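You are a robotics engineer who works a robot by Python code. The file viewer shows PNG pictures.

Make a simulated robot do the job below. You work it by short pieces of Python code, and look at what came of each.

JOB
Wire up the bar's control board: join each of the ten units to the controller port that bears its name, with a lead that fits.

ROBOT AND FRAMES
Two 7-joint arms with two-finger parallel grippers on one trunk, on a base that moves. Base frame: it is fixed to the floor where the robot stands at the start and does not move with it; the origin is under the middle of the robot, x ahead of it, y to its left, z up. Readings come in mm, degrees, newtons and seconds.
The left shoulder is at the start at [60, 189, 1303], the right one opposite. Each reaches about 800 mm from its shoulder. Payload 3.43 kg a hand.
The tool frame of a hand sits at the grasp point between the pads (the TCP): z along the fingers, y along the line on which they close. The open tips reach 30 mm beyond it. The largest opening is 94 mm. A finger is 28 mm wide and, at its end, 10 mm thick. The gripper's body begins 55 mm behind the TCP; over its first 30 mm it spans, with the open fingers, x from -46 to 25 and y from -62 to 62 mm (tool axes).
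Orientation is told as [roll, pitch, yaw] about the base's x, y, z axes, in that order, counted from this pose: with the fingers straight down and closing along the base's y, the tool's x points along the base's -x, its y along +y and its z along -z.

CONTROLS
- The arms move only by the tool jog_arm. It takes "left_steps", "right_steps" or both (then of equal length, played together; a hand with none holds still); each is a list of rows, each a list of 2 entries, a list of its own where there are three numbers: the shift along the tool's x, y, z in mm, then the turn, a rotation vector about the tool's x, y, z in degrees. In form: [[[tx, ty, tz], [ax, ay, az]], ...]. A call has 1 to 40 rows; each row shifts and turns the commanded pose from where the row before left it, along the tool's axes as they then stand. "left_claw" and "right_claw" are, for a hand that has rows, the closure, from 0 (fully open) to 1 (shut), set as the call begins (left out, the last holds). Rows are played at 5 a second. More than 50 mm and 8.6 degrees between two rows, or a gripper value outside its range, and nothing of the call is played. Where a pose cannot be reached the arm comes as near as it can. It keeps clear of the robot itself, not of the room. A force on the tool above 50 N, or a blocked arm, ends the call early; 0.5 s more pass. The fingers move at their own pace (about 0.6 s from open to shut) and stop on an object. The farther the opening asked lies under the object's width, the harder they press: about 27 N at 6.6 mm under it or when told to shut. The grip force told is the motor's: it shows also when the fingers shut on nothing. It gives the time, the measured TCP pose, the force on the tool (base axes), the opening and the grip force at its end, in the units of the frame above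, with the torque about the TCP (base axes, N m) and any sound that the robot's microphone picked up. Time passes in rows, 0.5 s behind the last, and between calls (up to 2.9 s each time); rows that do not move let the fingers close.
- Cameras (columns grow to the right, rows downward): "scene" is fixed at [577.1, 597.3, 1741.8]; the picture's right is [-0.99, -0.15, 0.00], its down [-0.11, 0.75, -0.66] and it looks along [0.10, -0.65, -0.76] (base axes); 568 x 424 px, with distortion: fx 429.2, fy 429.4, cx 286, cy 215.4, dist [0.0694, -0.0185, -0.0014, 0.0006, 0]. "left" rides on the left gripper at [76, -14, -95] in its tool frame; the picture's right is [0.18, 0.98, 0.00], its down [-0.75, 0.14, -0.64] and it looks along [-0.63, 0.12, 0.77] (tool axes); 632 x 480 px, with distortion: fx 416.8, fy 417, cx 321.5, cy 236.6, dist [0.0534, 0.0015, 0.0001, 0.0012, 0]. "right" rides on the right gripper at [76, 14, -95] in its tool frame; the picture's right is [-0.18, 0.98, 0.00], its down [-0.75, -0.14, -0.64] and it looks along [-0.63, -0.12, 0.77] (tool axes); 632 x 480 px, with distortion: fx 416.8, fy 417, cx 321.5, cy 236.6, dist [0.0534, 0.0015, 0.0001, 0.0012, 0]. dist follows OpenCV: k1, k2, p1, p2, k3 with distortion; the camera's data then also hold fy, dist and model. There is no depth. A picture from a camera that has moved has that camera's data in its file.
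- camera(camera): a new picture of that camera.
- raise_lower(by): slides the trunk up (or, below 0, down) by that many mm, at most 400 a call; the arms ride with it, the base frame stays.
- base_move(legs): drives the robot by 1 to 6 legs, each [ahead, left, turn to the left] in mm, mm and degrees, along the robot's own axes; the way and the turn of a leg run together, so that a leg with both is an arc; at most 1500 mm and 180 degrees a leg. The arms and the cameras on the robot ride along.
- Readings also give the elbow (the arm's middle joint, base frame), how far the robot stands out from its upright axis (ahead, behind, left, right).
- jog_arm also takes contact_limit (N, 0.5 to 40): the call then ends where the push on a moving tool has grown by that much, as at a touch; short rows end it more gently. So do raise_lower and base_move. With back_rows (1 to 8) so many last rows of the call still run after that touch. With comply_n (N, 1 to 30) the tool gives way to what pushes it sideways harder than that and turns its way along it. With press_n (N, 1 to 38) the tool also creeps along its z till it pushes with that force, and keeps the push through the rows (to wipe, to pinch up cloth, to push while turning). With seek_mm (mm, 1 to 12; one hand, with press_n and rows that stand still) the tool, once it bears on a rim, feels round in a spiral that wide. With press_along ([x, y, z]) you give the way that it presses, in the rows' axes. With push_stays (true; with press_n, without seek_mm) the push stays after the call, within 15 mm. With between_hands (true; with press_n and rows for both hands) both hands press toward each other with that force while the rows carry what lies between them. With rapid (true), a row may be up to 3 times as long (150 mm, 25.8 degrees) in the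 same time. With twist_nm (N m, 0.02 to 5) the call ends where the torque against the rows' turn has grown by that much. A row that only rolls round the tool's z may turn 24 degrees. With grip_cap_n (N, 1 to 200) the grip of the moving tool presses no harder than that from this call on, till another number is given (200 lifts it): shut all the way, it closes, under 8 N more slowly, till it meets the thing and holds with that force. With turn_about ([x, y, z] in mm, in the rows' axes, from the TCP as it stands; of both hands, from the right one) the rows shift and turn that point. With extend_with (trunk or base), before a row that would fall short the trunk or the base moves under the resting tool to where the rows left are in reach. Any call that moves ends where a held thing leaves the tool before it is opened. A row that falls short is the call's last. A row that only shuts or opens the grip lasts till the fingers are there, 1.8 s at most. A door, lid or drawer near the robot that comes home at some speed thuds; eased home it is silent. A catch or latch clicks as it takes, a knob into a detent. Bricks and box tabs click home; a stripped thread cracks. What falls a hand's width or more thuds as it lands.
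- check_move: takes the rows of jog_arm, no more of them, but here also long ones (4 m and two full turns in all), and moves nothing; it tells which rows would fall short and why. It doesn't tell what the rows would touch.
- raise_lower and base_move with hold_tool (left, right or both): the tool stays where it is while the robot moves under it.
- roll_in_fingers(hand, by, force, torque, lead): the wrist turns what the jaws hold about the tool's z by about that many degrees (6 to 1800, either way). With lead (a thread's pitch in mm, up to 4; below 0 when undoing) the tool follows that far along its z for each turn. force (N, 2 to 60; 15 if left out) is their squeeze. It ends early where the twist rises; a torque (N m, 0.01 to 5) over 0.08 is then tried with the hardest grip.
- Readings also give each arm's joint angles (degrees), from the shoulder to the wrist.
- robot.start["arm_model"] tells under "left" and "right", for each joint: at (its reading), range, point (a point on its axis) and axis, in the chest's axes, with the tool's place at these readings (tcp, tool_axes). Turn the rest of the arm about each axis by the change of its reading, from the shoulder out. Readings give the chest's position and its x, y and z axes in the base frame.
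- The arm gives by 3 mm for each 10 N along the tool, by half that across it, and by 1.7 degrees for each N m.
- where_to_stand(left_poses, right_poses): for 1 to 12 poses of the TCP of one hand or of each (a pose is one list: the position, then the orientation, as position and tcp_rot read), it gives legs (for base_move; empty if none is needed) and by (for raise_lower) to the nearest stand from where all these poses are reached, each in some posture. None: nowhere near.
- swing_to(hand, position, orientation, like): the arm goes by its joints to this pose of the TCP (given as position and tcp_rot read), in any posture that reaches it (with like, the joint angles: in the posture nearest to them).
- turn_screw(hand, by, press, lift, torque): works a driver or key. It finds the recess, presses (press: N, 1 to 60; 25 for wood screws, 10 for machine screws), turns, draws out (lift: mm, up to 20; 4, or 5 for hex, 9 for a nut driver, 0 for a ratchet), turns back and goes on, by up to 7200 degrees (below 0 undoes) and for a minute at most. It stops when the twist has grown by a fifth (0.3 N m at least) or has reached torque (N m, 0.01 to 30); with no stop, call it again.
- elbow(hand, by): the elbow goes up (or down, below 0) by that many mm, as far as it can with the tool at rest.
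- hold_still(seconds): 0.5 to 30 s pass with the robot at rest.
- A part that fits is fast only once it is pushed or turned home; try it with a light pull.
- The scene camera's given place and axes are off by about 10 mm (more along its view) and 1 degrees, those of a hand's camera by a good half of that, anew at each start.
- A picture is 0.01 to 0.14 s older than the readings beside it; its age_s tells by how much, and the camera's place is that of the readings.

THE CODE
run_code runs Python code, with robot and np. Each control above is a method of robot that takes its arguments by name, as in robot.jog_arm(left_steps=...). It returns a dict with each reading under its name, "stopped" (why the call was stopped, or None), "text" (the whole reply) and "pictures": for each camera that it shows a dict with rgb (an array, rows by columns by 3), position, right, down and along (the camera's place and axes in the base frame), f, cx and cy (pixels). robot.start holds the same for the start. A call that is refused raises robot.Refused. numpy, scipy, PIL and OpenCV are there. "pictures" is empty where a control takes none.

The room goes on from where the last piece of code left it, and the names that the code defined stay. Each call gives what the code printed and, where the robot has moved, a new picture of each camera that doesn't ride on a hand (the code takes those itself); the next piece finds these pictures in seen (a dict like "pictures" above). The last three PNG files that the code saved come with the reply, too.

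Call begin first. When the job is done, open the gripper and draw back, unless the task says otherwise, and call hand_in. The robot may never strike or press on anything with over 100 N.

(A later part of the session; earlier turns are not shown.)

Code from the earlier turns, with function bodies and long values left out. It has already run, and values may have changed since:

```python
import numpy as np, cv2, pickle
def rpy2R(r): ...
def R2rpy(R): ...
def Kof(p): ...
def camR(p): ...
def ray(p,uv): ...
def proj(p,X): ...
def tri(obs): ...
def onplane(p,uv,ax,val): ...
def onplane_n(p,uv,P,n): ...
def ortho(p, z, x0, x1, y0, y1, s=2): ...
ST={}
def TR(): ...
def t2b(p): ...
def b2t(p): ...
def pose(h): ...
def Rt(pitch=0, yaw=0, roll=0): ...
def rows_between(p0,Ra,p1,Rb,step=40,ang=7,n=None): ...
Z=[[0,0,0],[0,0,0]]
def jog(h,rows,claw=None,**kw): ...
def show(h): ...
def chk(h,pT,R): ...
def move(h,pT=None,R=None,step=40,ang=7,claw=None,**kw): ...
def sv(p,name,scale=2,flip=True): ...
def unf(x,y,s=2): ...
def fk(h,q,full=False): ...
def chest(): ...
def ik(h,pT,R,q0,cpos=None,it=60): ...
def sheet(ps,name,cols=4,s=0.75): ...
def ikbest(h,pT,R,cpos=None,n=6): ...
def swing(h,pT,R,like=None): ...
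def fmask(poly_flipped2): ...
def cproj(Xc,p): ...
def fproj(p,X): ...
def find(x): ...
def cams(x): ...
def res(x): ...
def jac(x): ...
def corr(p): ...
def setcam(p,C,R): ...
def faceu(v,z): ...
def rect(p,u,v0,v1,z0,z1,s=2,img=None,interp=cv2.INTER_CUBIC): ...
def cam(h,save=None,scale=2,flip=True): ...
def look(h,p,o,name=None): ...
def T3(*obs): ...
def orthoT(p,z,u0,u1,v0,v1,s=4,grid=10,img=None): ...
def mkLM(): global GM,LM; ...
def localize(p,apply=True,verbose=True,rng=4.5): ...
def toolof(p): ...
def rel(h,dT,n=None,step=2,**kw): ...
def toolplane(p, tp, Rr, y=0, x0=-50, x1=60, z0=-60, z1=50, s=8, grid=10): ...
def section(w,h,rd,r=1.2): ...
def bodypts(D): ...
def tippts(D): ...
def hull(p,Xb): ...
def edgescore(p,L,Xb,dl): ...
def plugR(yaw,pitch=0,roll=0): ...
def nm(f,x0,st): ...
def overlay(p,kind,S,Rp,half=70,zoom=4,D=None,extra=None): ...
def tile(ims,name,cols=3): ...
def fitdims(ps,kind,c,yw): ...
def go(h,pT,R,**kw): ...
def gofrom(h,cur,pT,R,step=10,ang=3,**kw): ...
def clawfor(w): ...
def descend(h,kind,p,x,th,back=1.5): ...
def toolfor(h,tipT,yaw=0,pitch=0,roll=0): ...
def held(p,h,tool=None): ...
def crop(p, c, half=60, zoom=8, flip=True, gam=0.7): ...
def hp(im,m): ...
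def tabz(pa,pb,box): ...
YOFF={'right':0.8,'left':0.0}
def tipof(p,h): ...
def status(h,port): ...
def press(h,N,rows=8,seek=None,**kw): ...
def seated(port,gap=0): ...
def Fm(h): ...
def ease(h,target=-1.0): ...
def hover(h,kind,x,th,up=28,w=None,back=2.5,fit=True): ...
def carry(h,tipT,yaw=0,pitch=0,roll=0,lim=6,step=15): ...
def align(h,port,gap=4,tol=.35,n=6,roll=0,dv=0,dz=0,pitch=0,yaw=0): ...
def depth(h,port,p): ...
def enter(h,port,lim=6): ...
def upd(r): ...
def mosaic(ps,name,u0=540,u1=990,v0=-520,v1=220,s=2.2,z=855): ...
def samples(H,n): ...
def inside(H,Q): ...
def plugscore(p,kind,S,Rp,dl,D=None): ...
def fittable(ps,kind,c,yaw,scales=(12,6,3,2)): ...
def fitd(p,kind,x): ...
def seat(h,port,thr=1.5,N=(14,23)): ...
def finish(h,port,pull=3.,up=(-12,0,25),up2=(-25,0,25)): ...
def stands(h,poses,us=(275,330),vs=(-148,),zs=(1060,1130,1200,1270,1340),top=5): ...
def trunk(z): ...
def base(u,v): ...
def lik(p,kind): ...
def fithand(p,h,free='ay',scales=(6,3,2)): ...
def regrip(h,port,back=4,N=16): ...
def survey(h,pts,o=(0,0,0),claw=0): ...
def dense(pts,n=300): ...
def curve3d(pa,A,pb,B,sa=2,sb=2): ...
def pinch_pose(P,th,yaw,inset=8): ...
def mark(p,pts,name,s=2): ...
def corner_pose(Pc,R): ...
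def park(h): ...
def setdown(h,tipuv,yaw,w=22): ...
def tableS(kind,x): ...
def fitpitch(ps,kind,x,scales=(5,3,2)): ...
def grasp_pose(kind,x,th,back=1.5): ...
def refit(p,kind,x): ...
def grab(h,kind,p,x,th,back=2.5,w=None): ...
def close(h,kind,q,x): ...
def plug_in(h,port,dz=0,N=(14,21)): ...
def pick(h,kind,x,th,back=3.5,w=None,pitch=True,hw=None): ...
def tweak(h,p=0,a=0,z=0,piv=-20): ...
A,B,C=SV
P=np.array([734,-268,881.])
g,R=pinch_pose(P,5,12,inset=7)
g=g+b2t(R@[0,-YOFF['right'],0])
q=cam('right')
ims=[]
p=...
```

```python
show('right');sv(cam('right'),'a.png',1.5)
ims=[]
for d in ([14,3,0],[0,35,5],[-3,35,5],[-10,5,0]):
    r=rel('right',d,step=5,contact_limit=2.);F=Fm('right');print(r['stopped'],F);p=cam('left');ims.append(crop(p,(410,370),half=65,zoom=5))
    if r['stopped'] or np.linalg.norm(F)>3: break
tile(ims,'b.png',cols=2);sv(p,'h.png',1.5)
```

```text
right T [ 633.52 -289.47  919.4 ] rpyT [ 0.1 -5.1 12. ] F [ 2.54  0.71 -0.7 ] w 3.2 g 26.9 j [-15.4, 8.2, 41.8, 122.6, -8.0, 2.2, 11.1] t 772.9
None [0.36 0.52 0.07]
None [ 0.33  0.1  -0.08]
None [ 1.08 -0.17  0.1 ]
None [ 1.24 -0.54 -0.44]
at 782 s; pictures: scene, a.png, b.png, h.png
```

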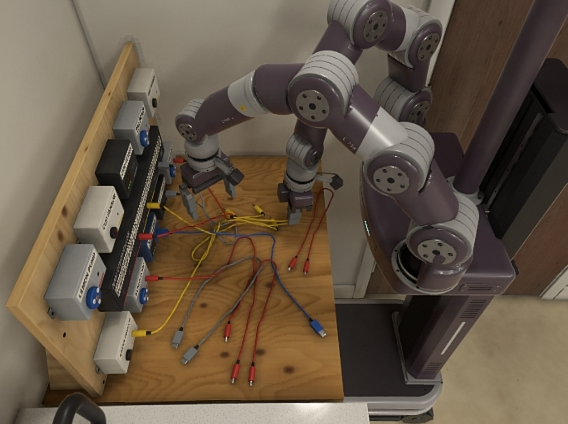

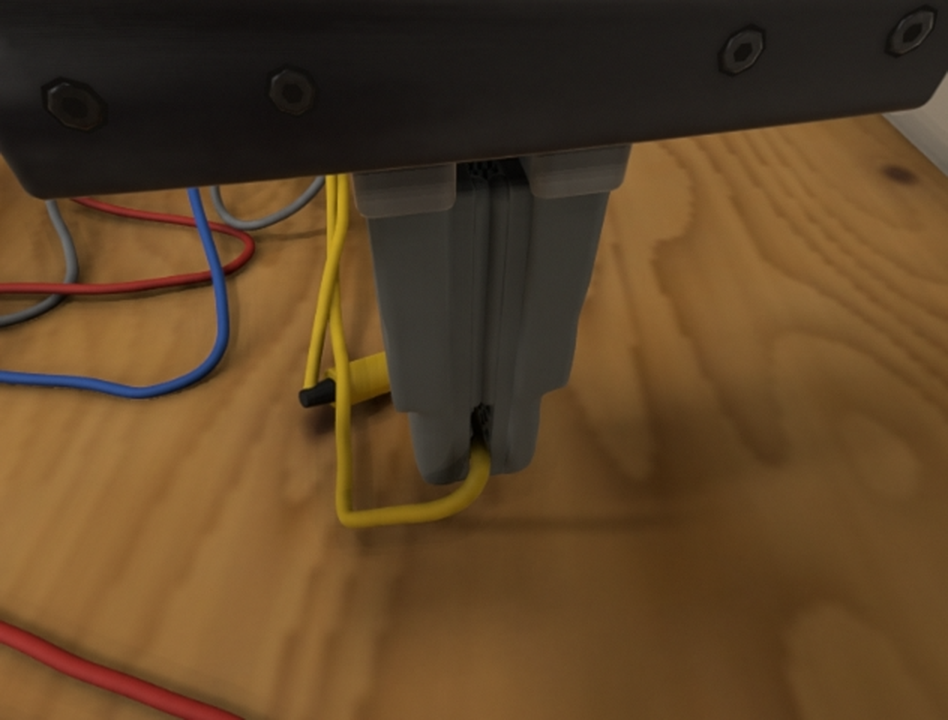

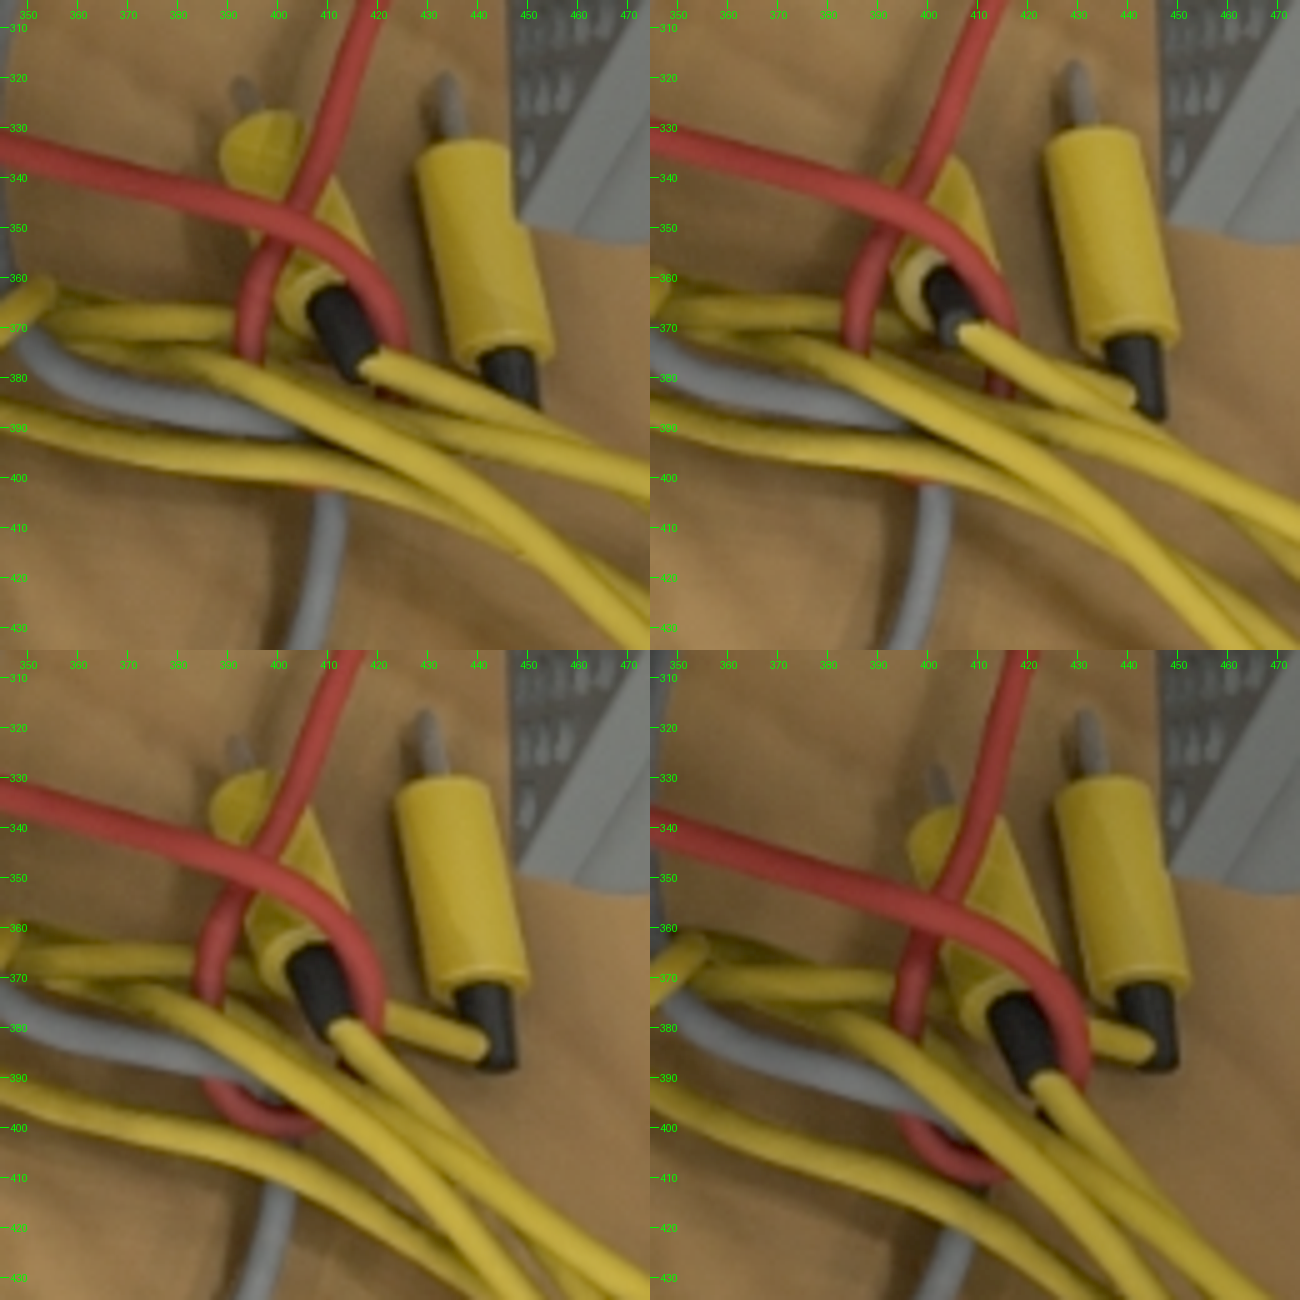

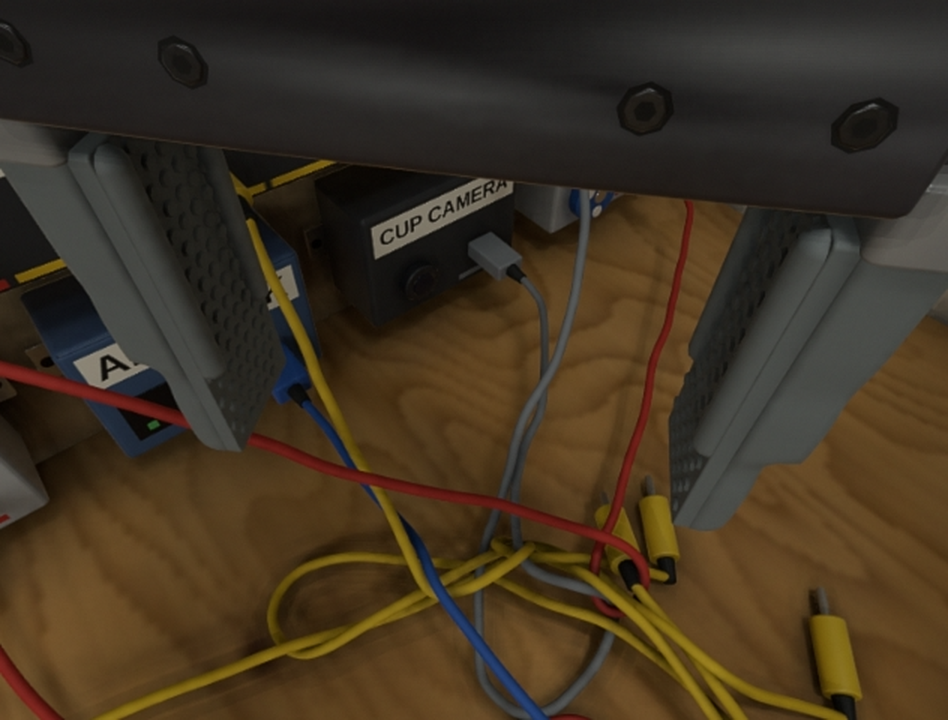

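```python
ims=[]
for d in ([12,25,12],[6,25,10],[-7,5,3],[-7,5,3]):
    r=rel('right',d,step=5,contact_limit=2.);F=Fm('right');print(r['stopped'],F);p=cam('left');ims.append(crop(p,(410,375),half=65,zoom=5))
    if r['stopped'] or np.linalg.norm(F)>3: break
tile(ims,'b.png',cols=2);sv(p,'h.png',1.5);show('right')
```

```text
None [ 0.5  -0.36  0.05]
None [ 1.19 -0.75 -0.23]
None [ 1.14 -0.76 -0.54]
None [ 1.3  -1.21 -0.67]
right T [ 636.01 -149.74  957.7 ] rpyT [-0.2 -5.1 12. ] F [ 1.93 -0.61 -0.4 ] w 3.2 g 26.9 j [-41.1, 10.3, 36.0, 110.3, -7.9, 19.1, 36.2] t 790.4
at 791 s; pictures: scene, b.png, h.png
```

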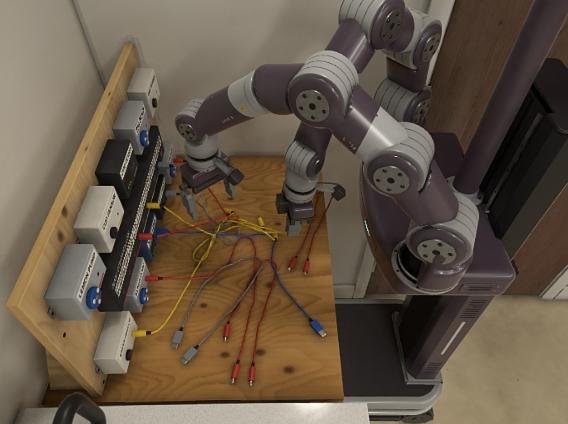

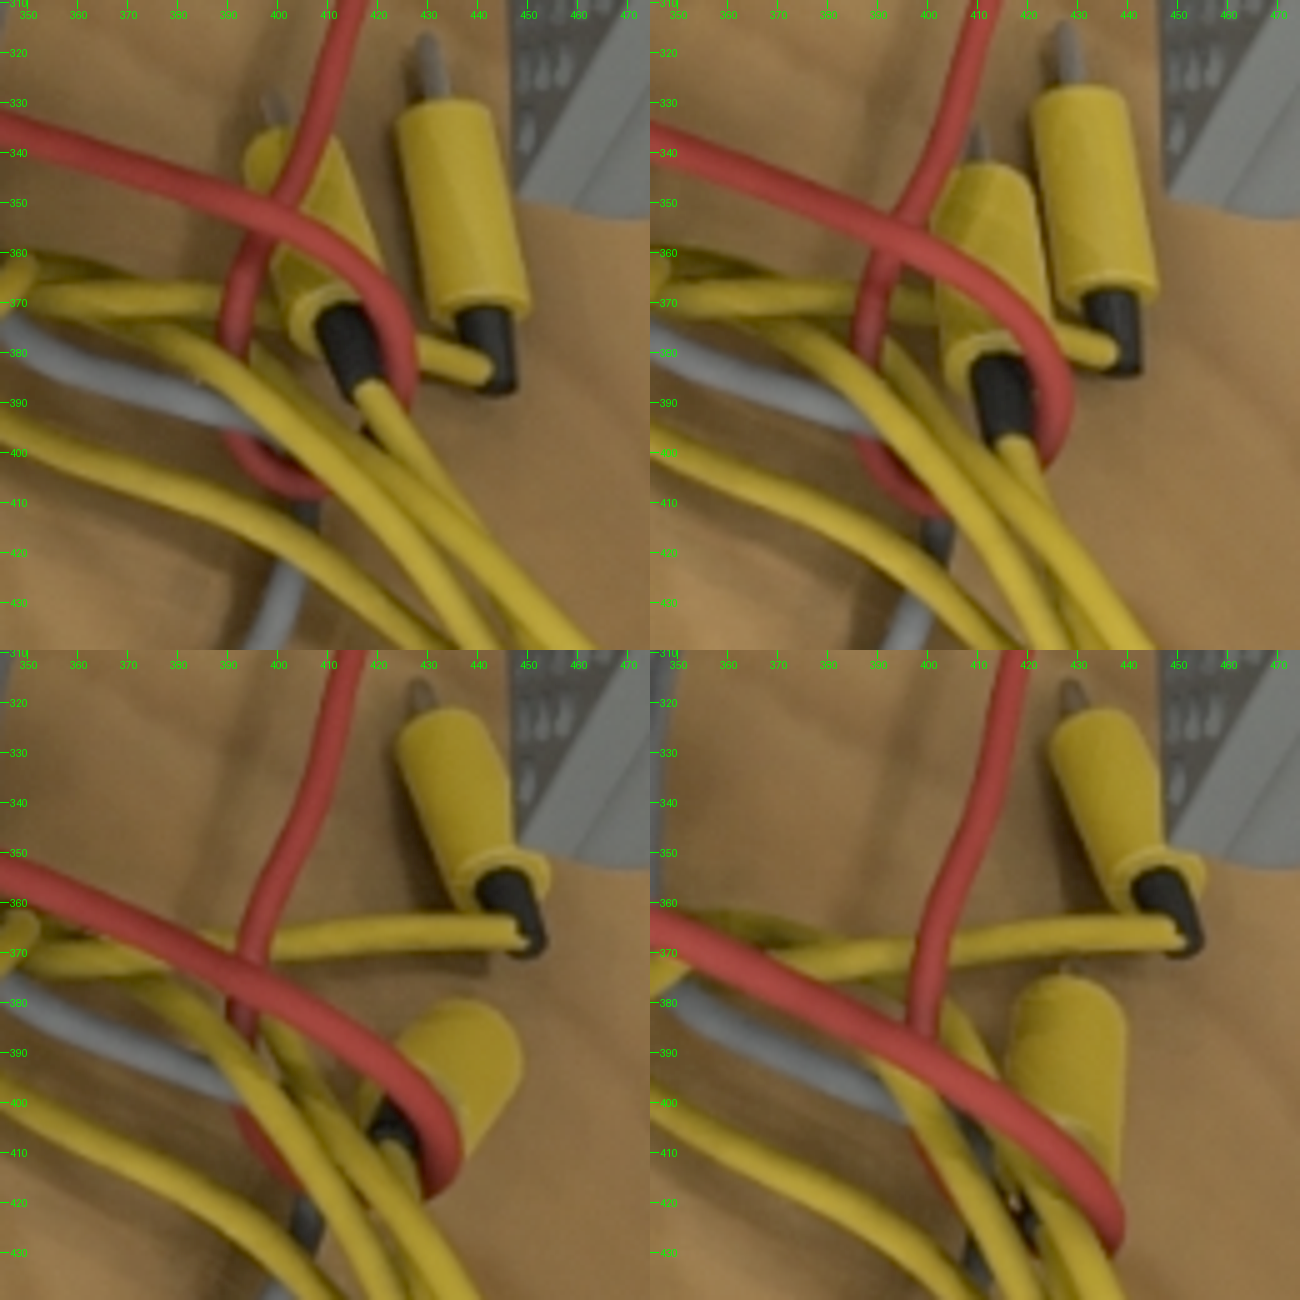

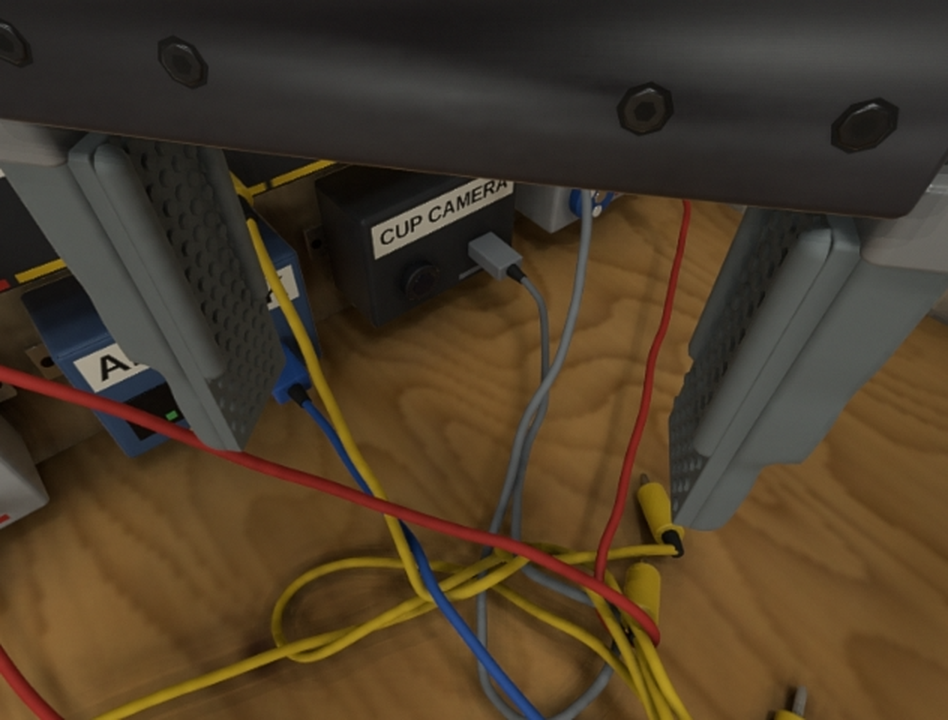

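```python
ims=[];sv(cam('right'),'a.png',1.5)
for d in ([10,-5,-5],[0,-5,-30],[-7,2,-5],[-7,2,0]):
    r=rel('right',d,step=5,contact_limit=2.);F=Fm('right');print(r['stopped'],F);p=cam('left');ims.append(crop(p,(410,405),half=65,zoom=5))
    if r['stopped'] or np.linalg.norm(F)>3: break
tile(ims,'b.png',cols=2);sv(p,'h.png',1.5);show('right')
```

```text
None [ 0.42 -0.36 -0.32]
None [ 0.48  0.09 -0.3 ]
None [ 0.97 -0.19 -0.09]
None [ 1.61 -0.65  0.29]
right T [ 633.67 -155.54  917.9 ] rpyT [ 0.  -5.  12.1] F [ 1.09 -0.78 -0.5 ] w 3.2 g 26.8 j [-40.6, 14.5, 40.5, 108.3, -11.2, 12.6, 39.2] t 800.9
at 801 s; pictures: scene, a.png, b.png, h.png
```

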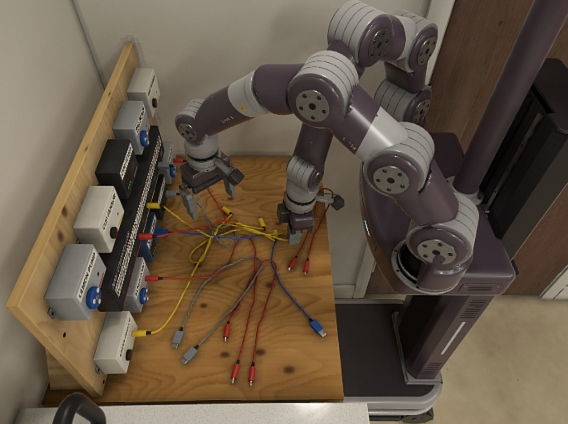

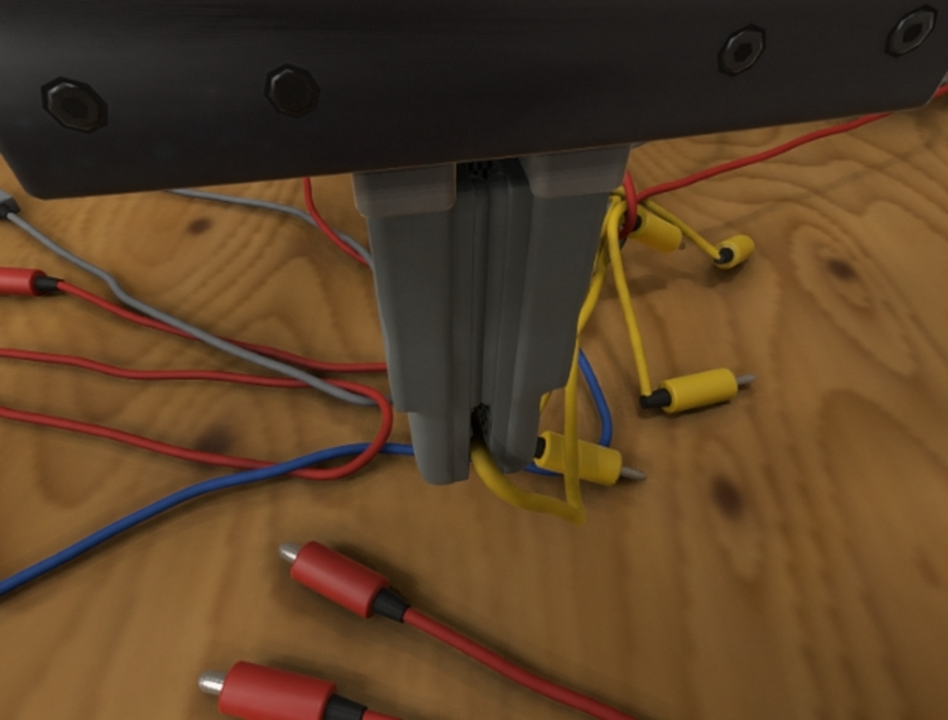

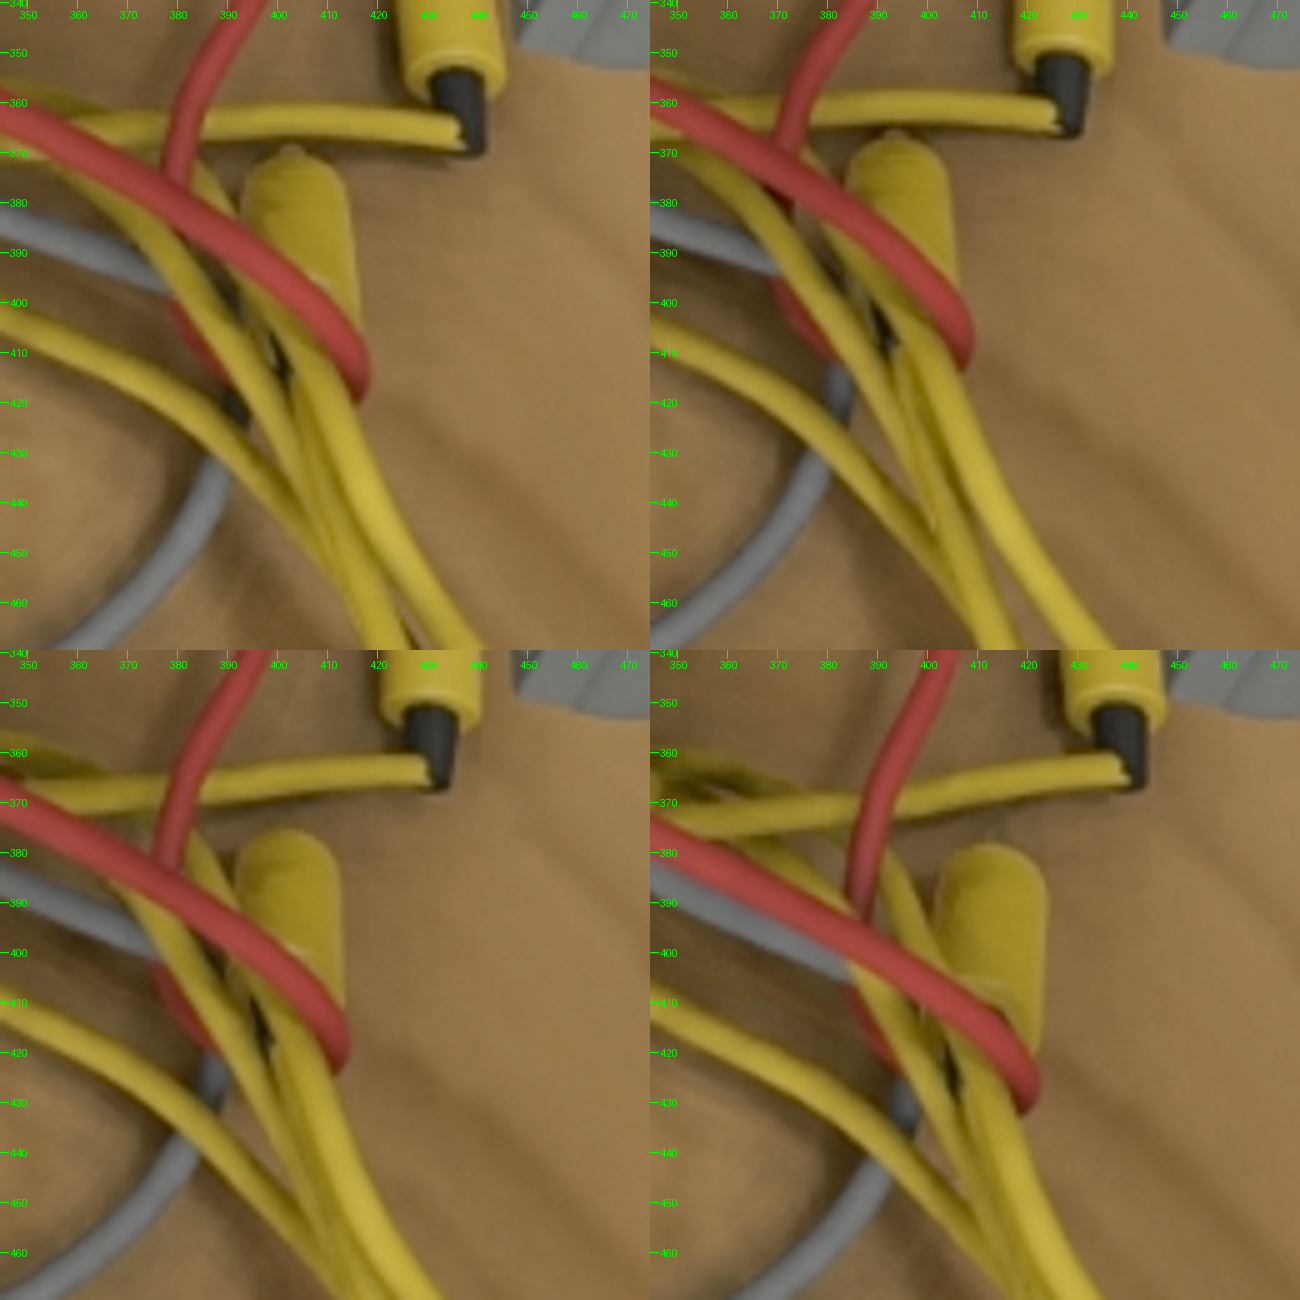

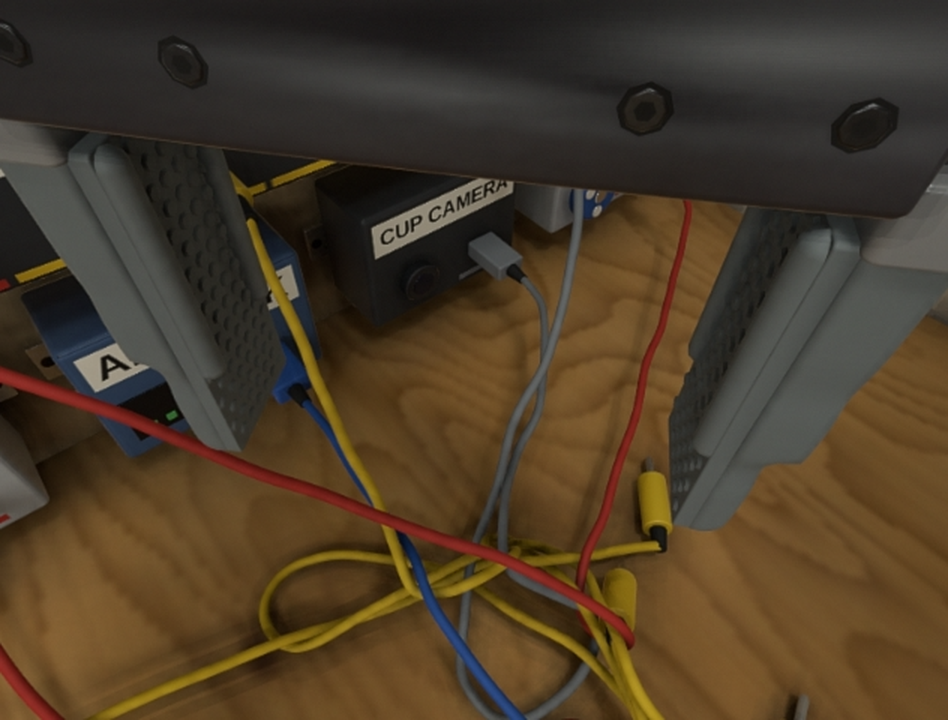

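```python
ims=[]
for d in ([12,-25,40],[16,-25,40],[-4,0,10],[-4,0,10]):
    r=rel('right',d,step=5,contact_limit=2.);F=Fm('right');print(r['stopped'],F);p=cam('left');ims.append(crop(p,(420,405),half=65,zoom=5))
    if r['stopped'] or np.linalg.norm(F)>3: break
tile(ims,'b.png',cols=2);sv(p,'h.png',1.5);show('right');sv(cam('right'),'a.png',1.5)
```

```text
None [-0.06  0.07 -0.25]
None [ 0.49  0.04 -0.43]
None [ 0.64  0.03 -0.77]
None [ 1.25  0.17 -0.39]
right T [ 653.77 -205.7  1016.4 ] rpyT [ 0.  -5.  12.1] F [ 1.56  0.26 -1.  ] w 3.2 g 26.9 j [-30.4, 0.9, 30.2, 116.6, -3.4, 27.6, 20.9] t 810.6
at 811 s; pictures: scene, b.png, h.png, a.png
```

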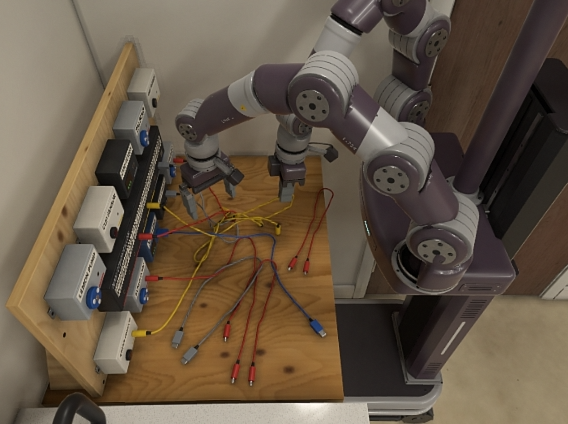

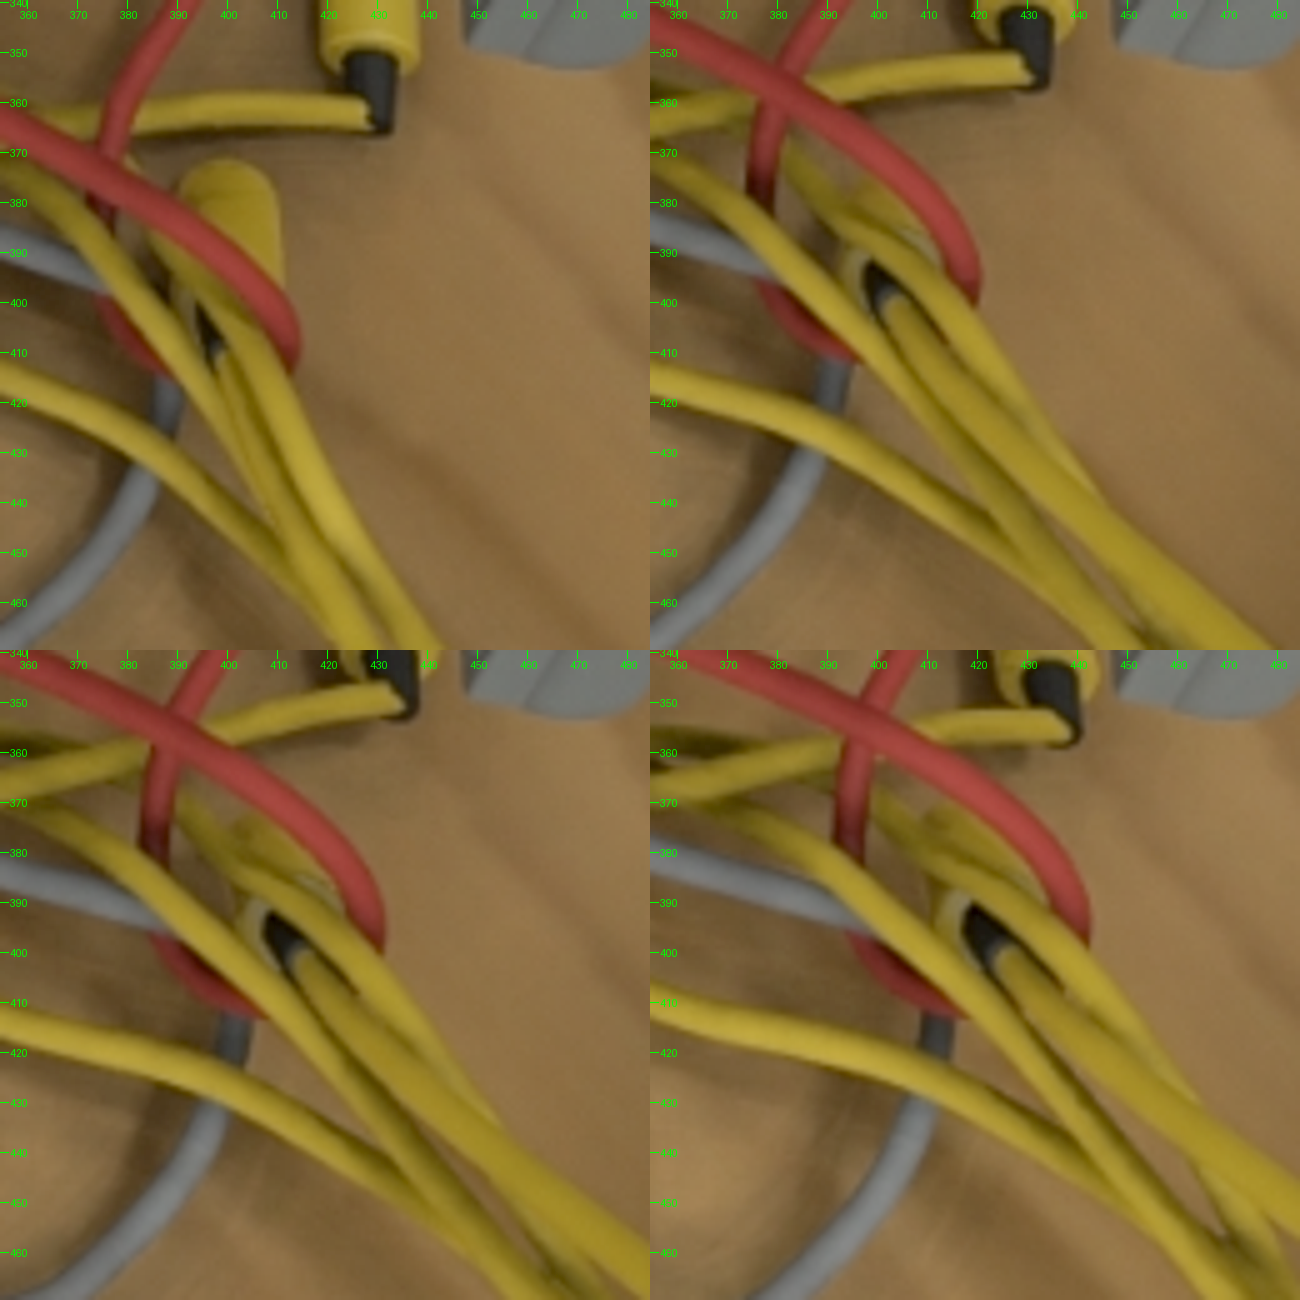

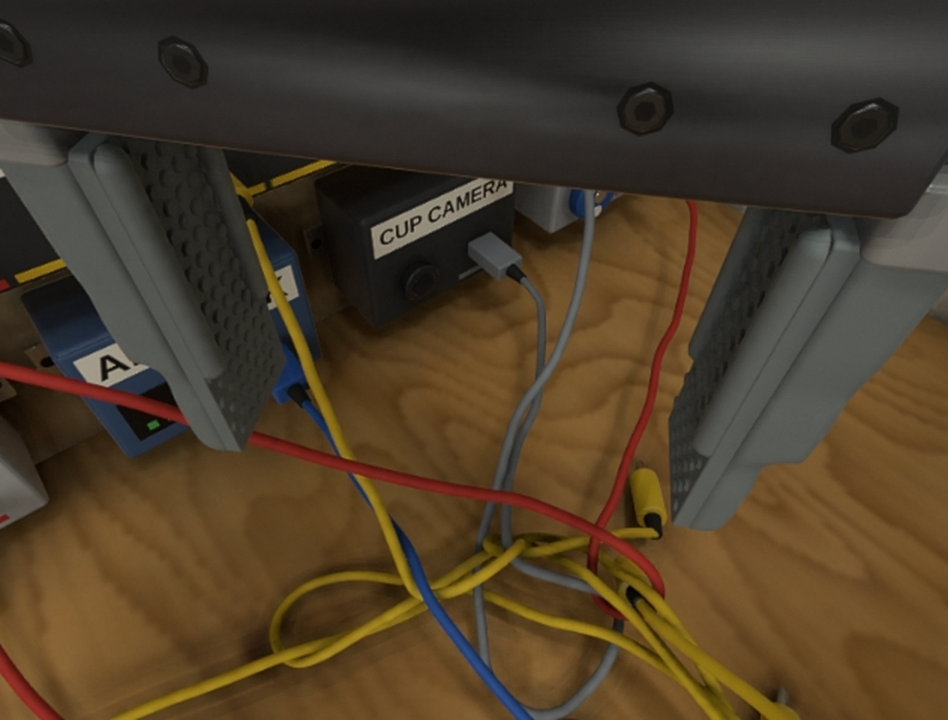

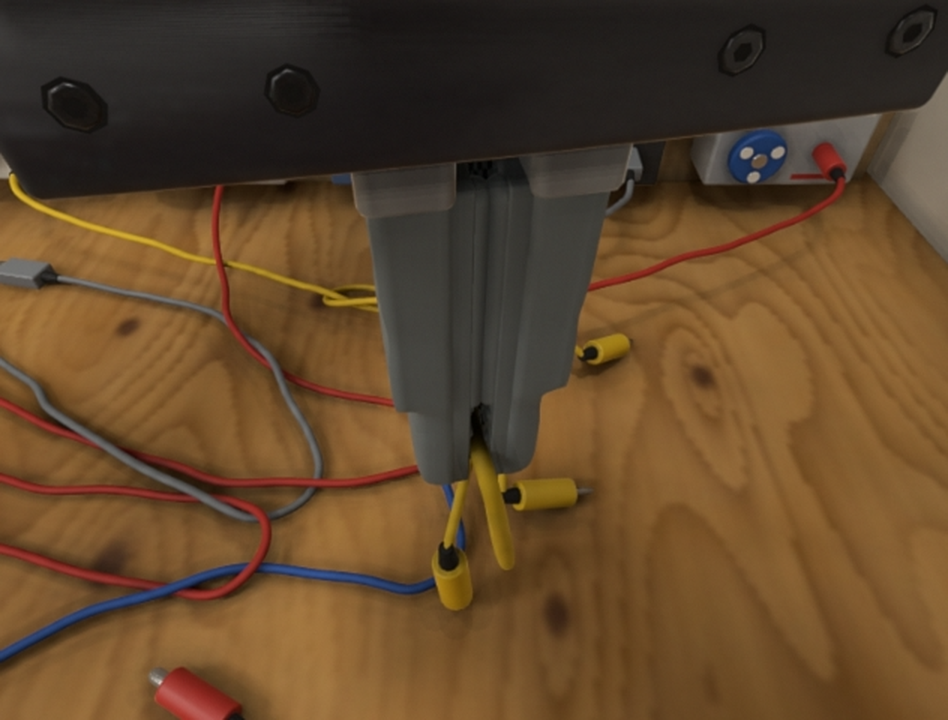

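```python
ims=[]
for d in ([5,0,18],[5,0,18],[3,0,14],[3,0,14]):
    r=rel('right',d,step=5,contact_limit=2.);F=Fm('right');print(r['stopped'],F);p=cam('left');ims.append(crop(p,(430,400),half=65,zoom=5))
    if r['stopped'] or np.linalg.norm(F)>3: break
tile(ims,'b.png',cols=2);sv(p,'h.png',1.5);show('right');sv(cam('right'),'a.png',1.5)
```

```text
None [ 0.89 -0.23 -1.07]
None [ 1.1   0.15 -1.13]
None [ 0.69 -0.18 -0.94]
None [ 0.82 -0.33 -1.09]
right T [ 669.2  -206.73 1081.4 ] rpyT [ 0.  -5.  12.1] F [ 0.6 -0.7 -1.4] w 3.2 g 27.5 j [-28.8, -2.1, 23.4, 113.1, -2.2, 40.9, 18.0] t 819.2
at 819 s; pictures: scene, b.png, h.png, a.png
```

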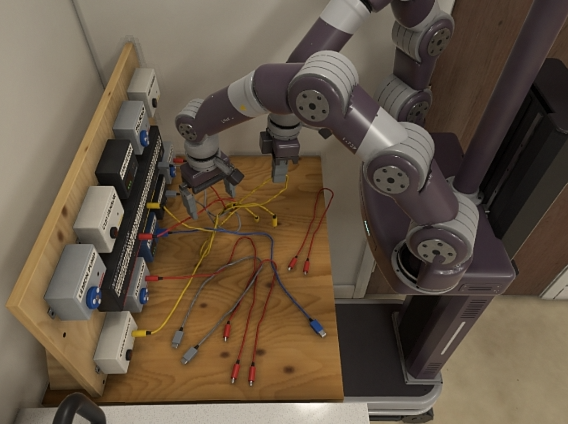

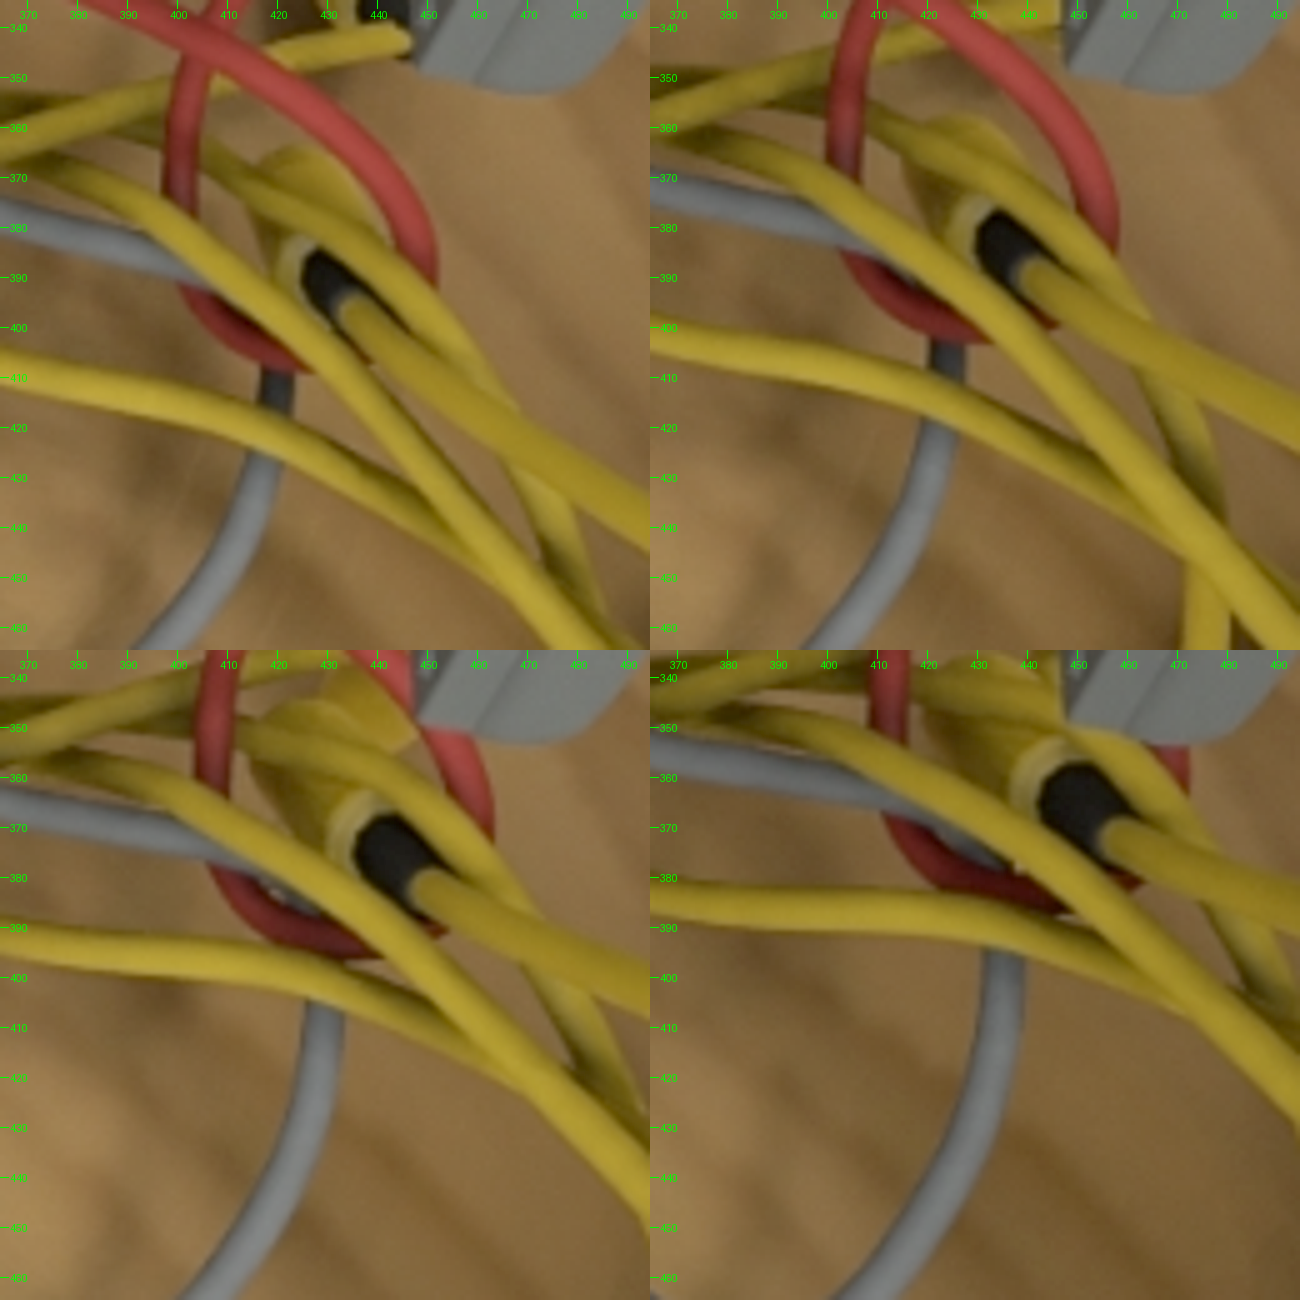

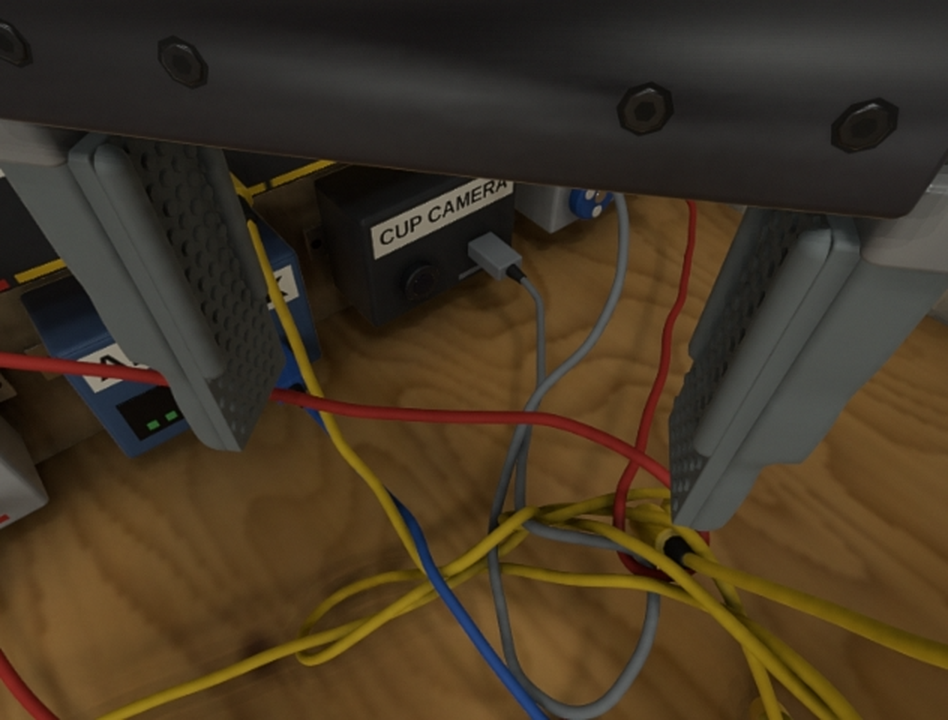

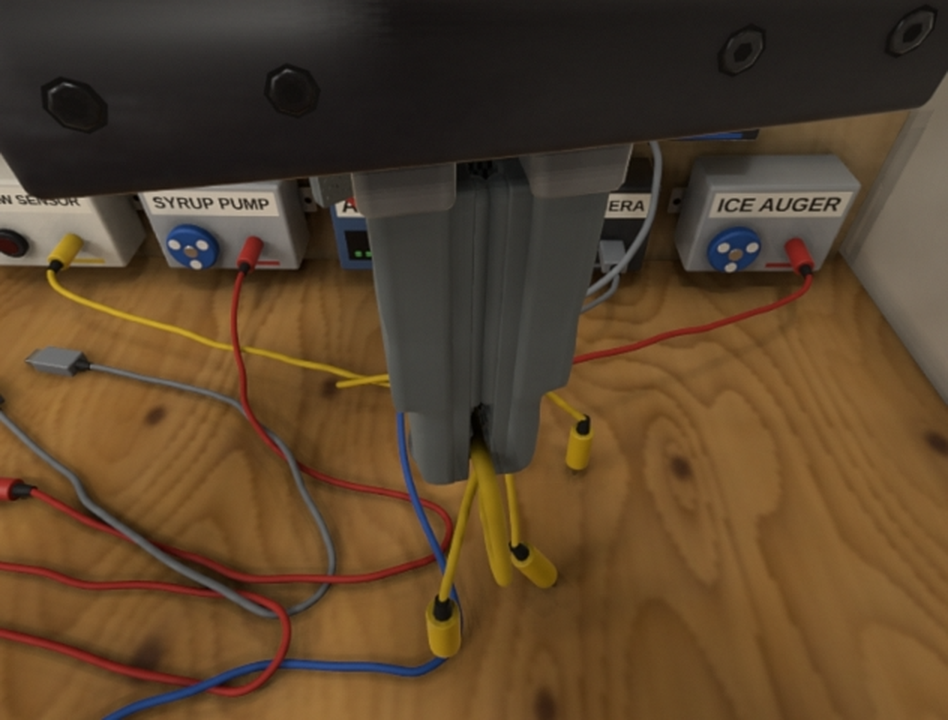

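```python
go('left',[835,-165,1050],Rt(0,-65));jog('left',[Z])
ims=[]
for d in ([10,0,-14],[25,-15,32],[6,-25,6],[-3,-5,10]):
    r=rel('right',d,step=5,contact_limit=2.);F=Fm('right');print(r['stopped'],F);p=cam('left');ims.append(crop(p,(385,385),half=80,zoom=4))
    if r['stopped'] or np.linalg.norm(F)>3: break
tile(ims,'b.png',cols=2);sv(p,'h.png',1.5);show('right');sv(cam('right'),'a.png',1.5)
```

```text
Traceback (most recent call last):
  File "code134", line 1, in <module>
    go('left',[835,-165,1050],Rt(0,-65));jog('left',[Z])
    ~~^^^^^^^^^^^^^^^^^^^^^^^^^^^^^^^^^^
  File "code25", line 5, in go
    if 'every row' not in t: raise RuntimeError(t)
                             ^^^^^^^^^^^^^^^^^^^^^
RuntimeError: left hand would fall short: row 2, 3 (row 2: joint 6 at its end (1 is at the shoulder); short by 8.0 mm and 4.0 degrees; the last pose is in reach with the trunk moved by 50.0 mm; with extend_with the robot looks for a place from which the rows are in reach)
at 819 s; pictures: scene
```

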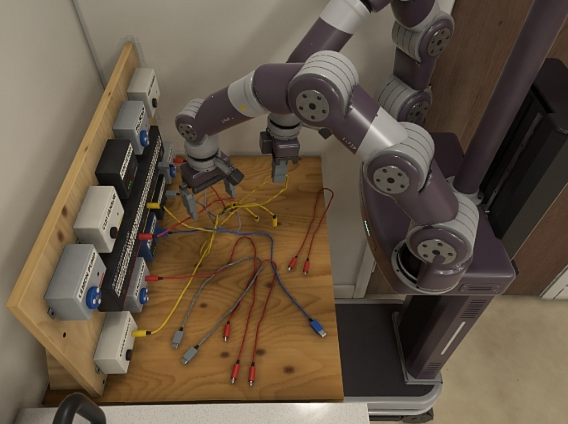

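```python
go('left',[820,-150,1030],Rt(3,-68));jog('left',[Z])
ims=[]
for d in ([10,0,-14],[20,-25,28],[6,-25,2],[-3,-5,10]):
    r=rel('right',d,step=5,contact_limit=2.);F=Fm('right');print(r['stopped'],F);p=cam('left');ims.append(crop(p,(375,330),half=80,zoom=4))
    if r['stopped'] or np.linalg.norm(F)>3: break
tile(ims,'b.png',cols=2);sv(p,'h.png',1.5);show('right');sv(cam('right'),'a.png',1.5)
```

```text
None [ 0.52 -0.12 -0.89]
None [ 1.03  0.13 -1.97]
None [ 0.69  0.33 -0.61]
None [ 0.92  0.14 -1.66]
right T [ 703.14 -258.98 1108.4 ] rpyT [ 0.  -5.  12.1] F [ 0.62  0.71 -1.9 ] w 3.2 g 27.5 j [-17.1, -1.9, 20.4, 109.8, -0.6, 46.7, 5.1] t 830.0
at 830 s; pictures: scene, b.png, h.png, a.png
```

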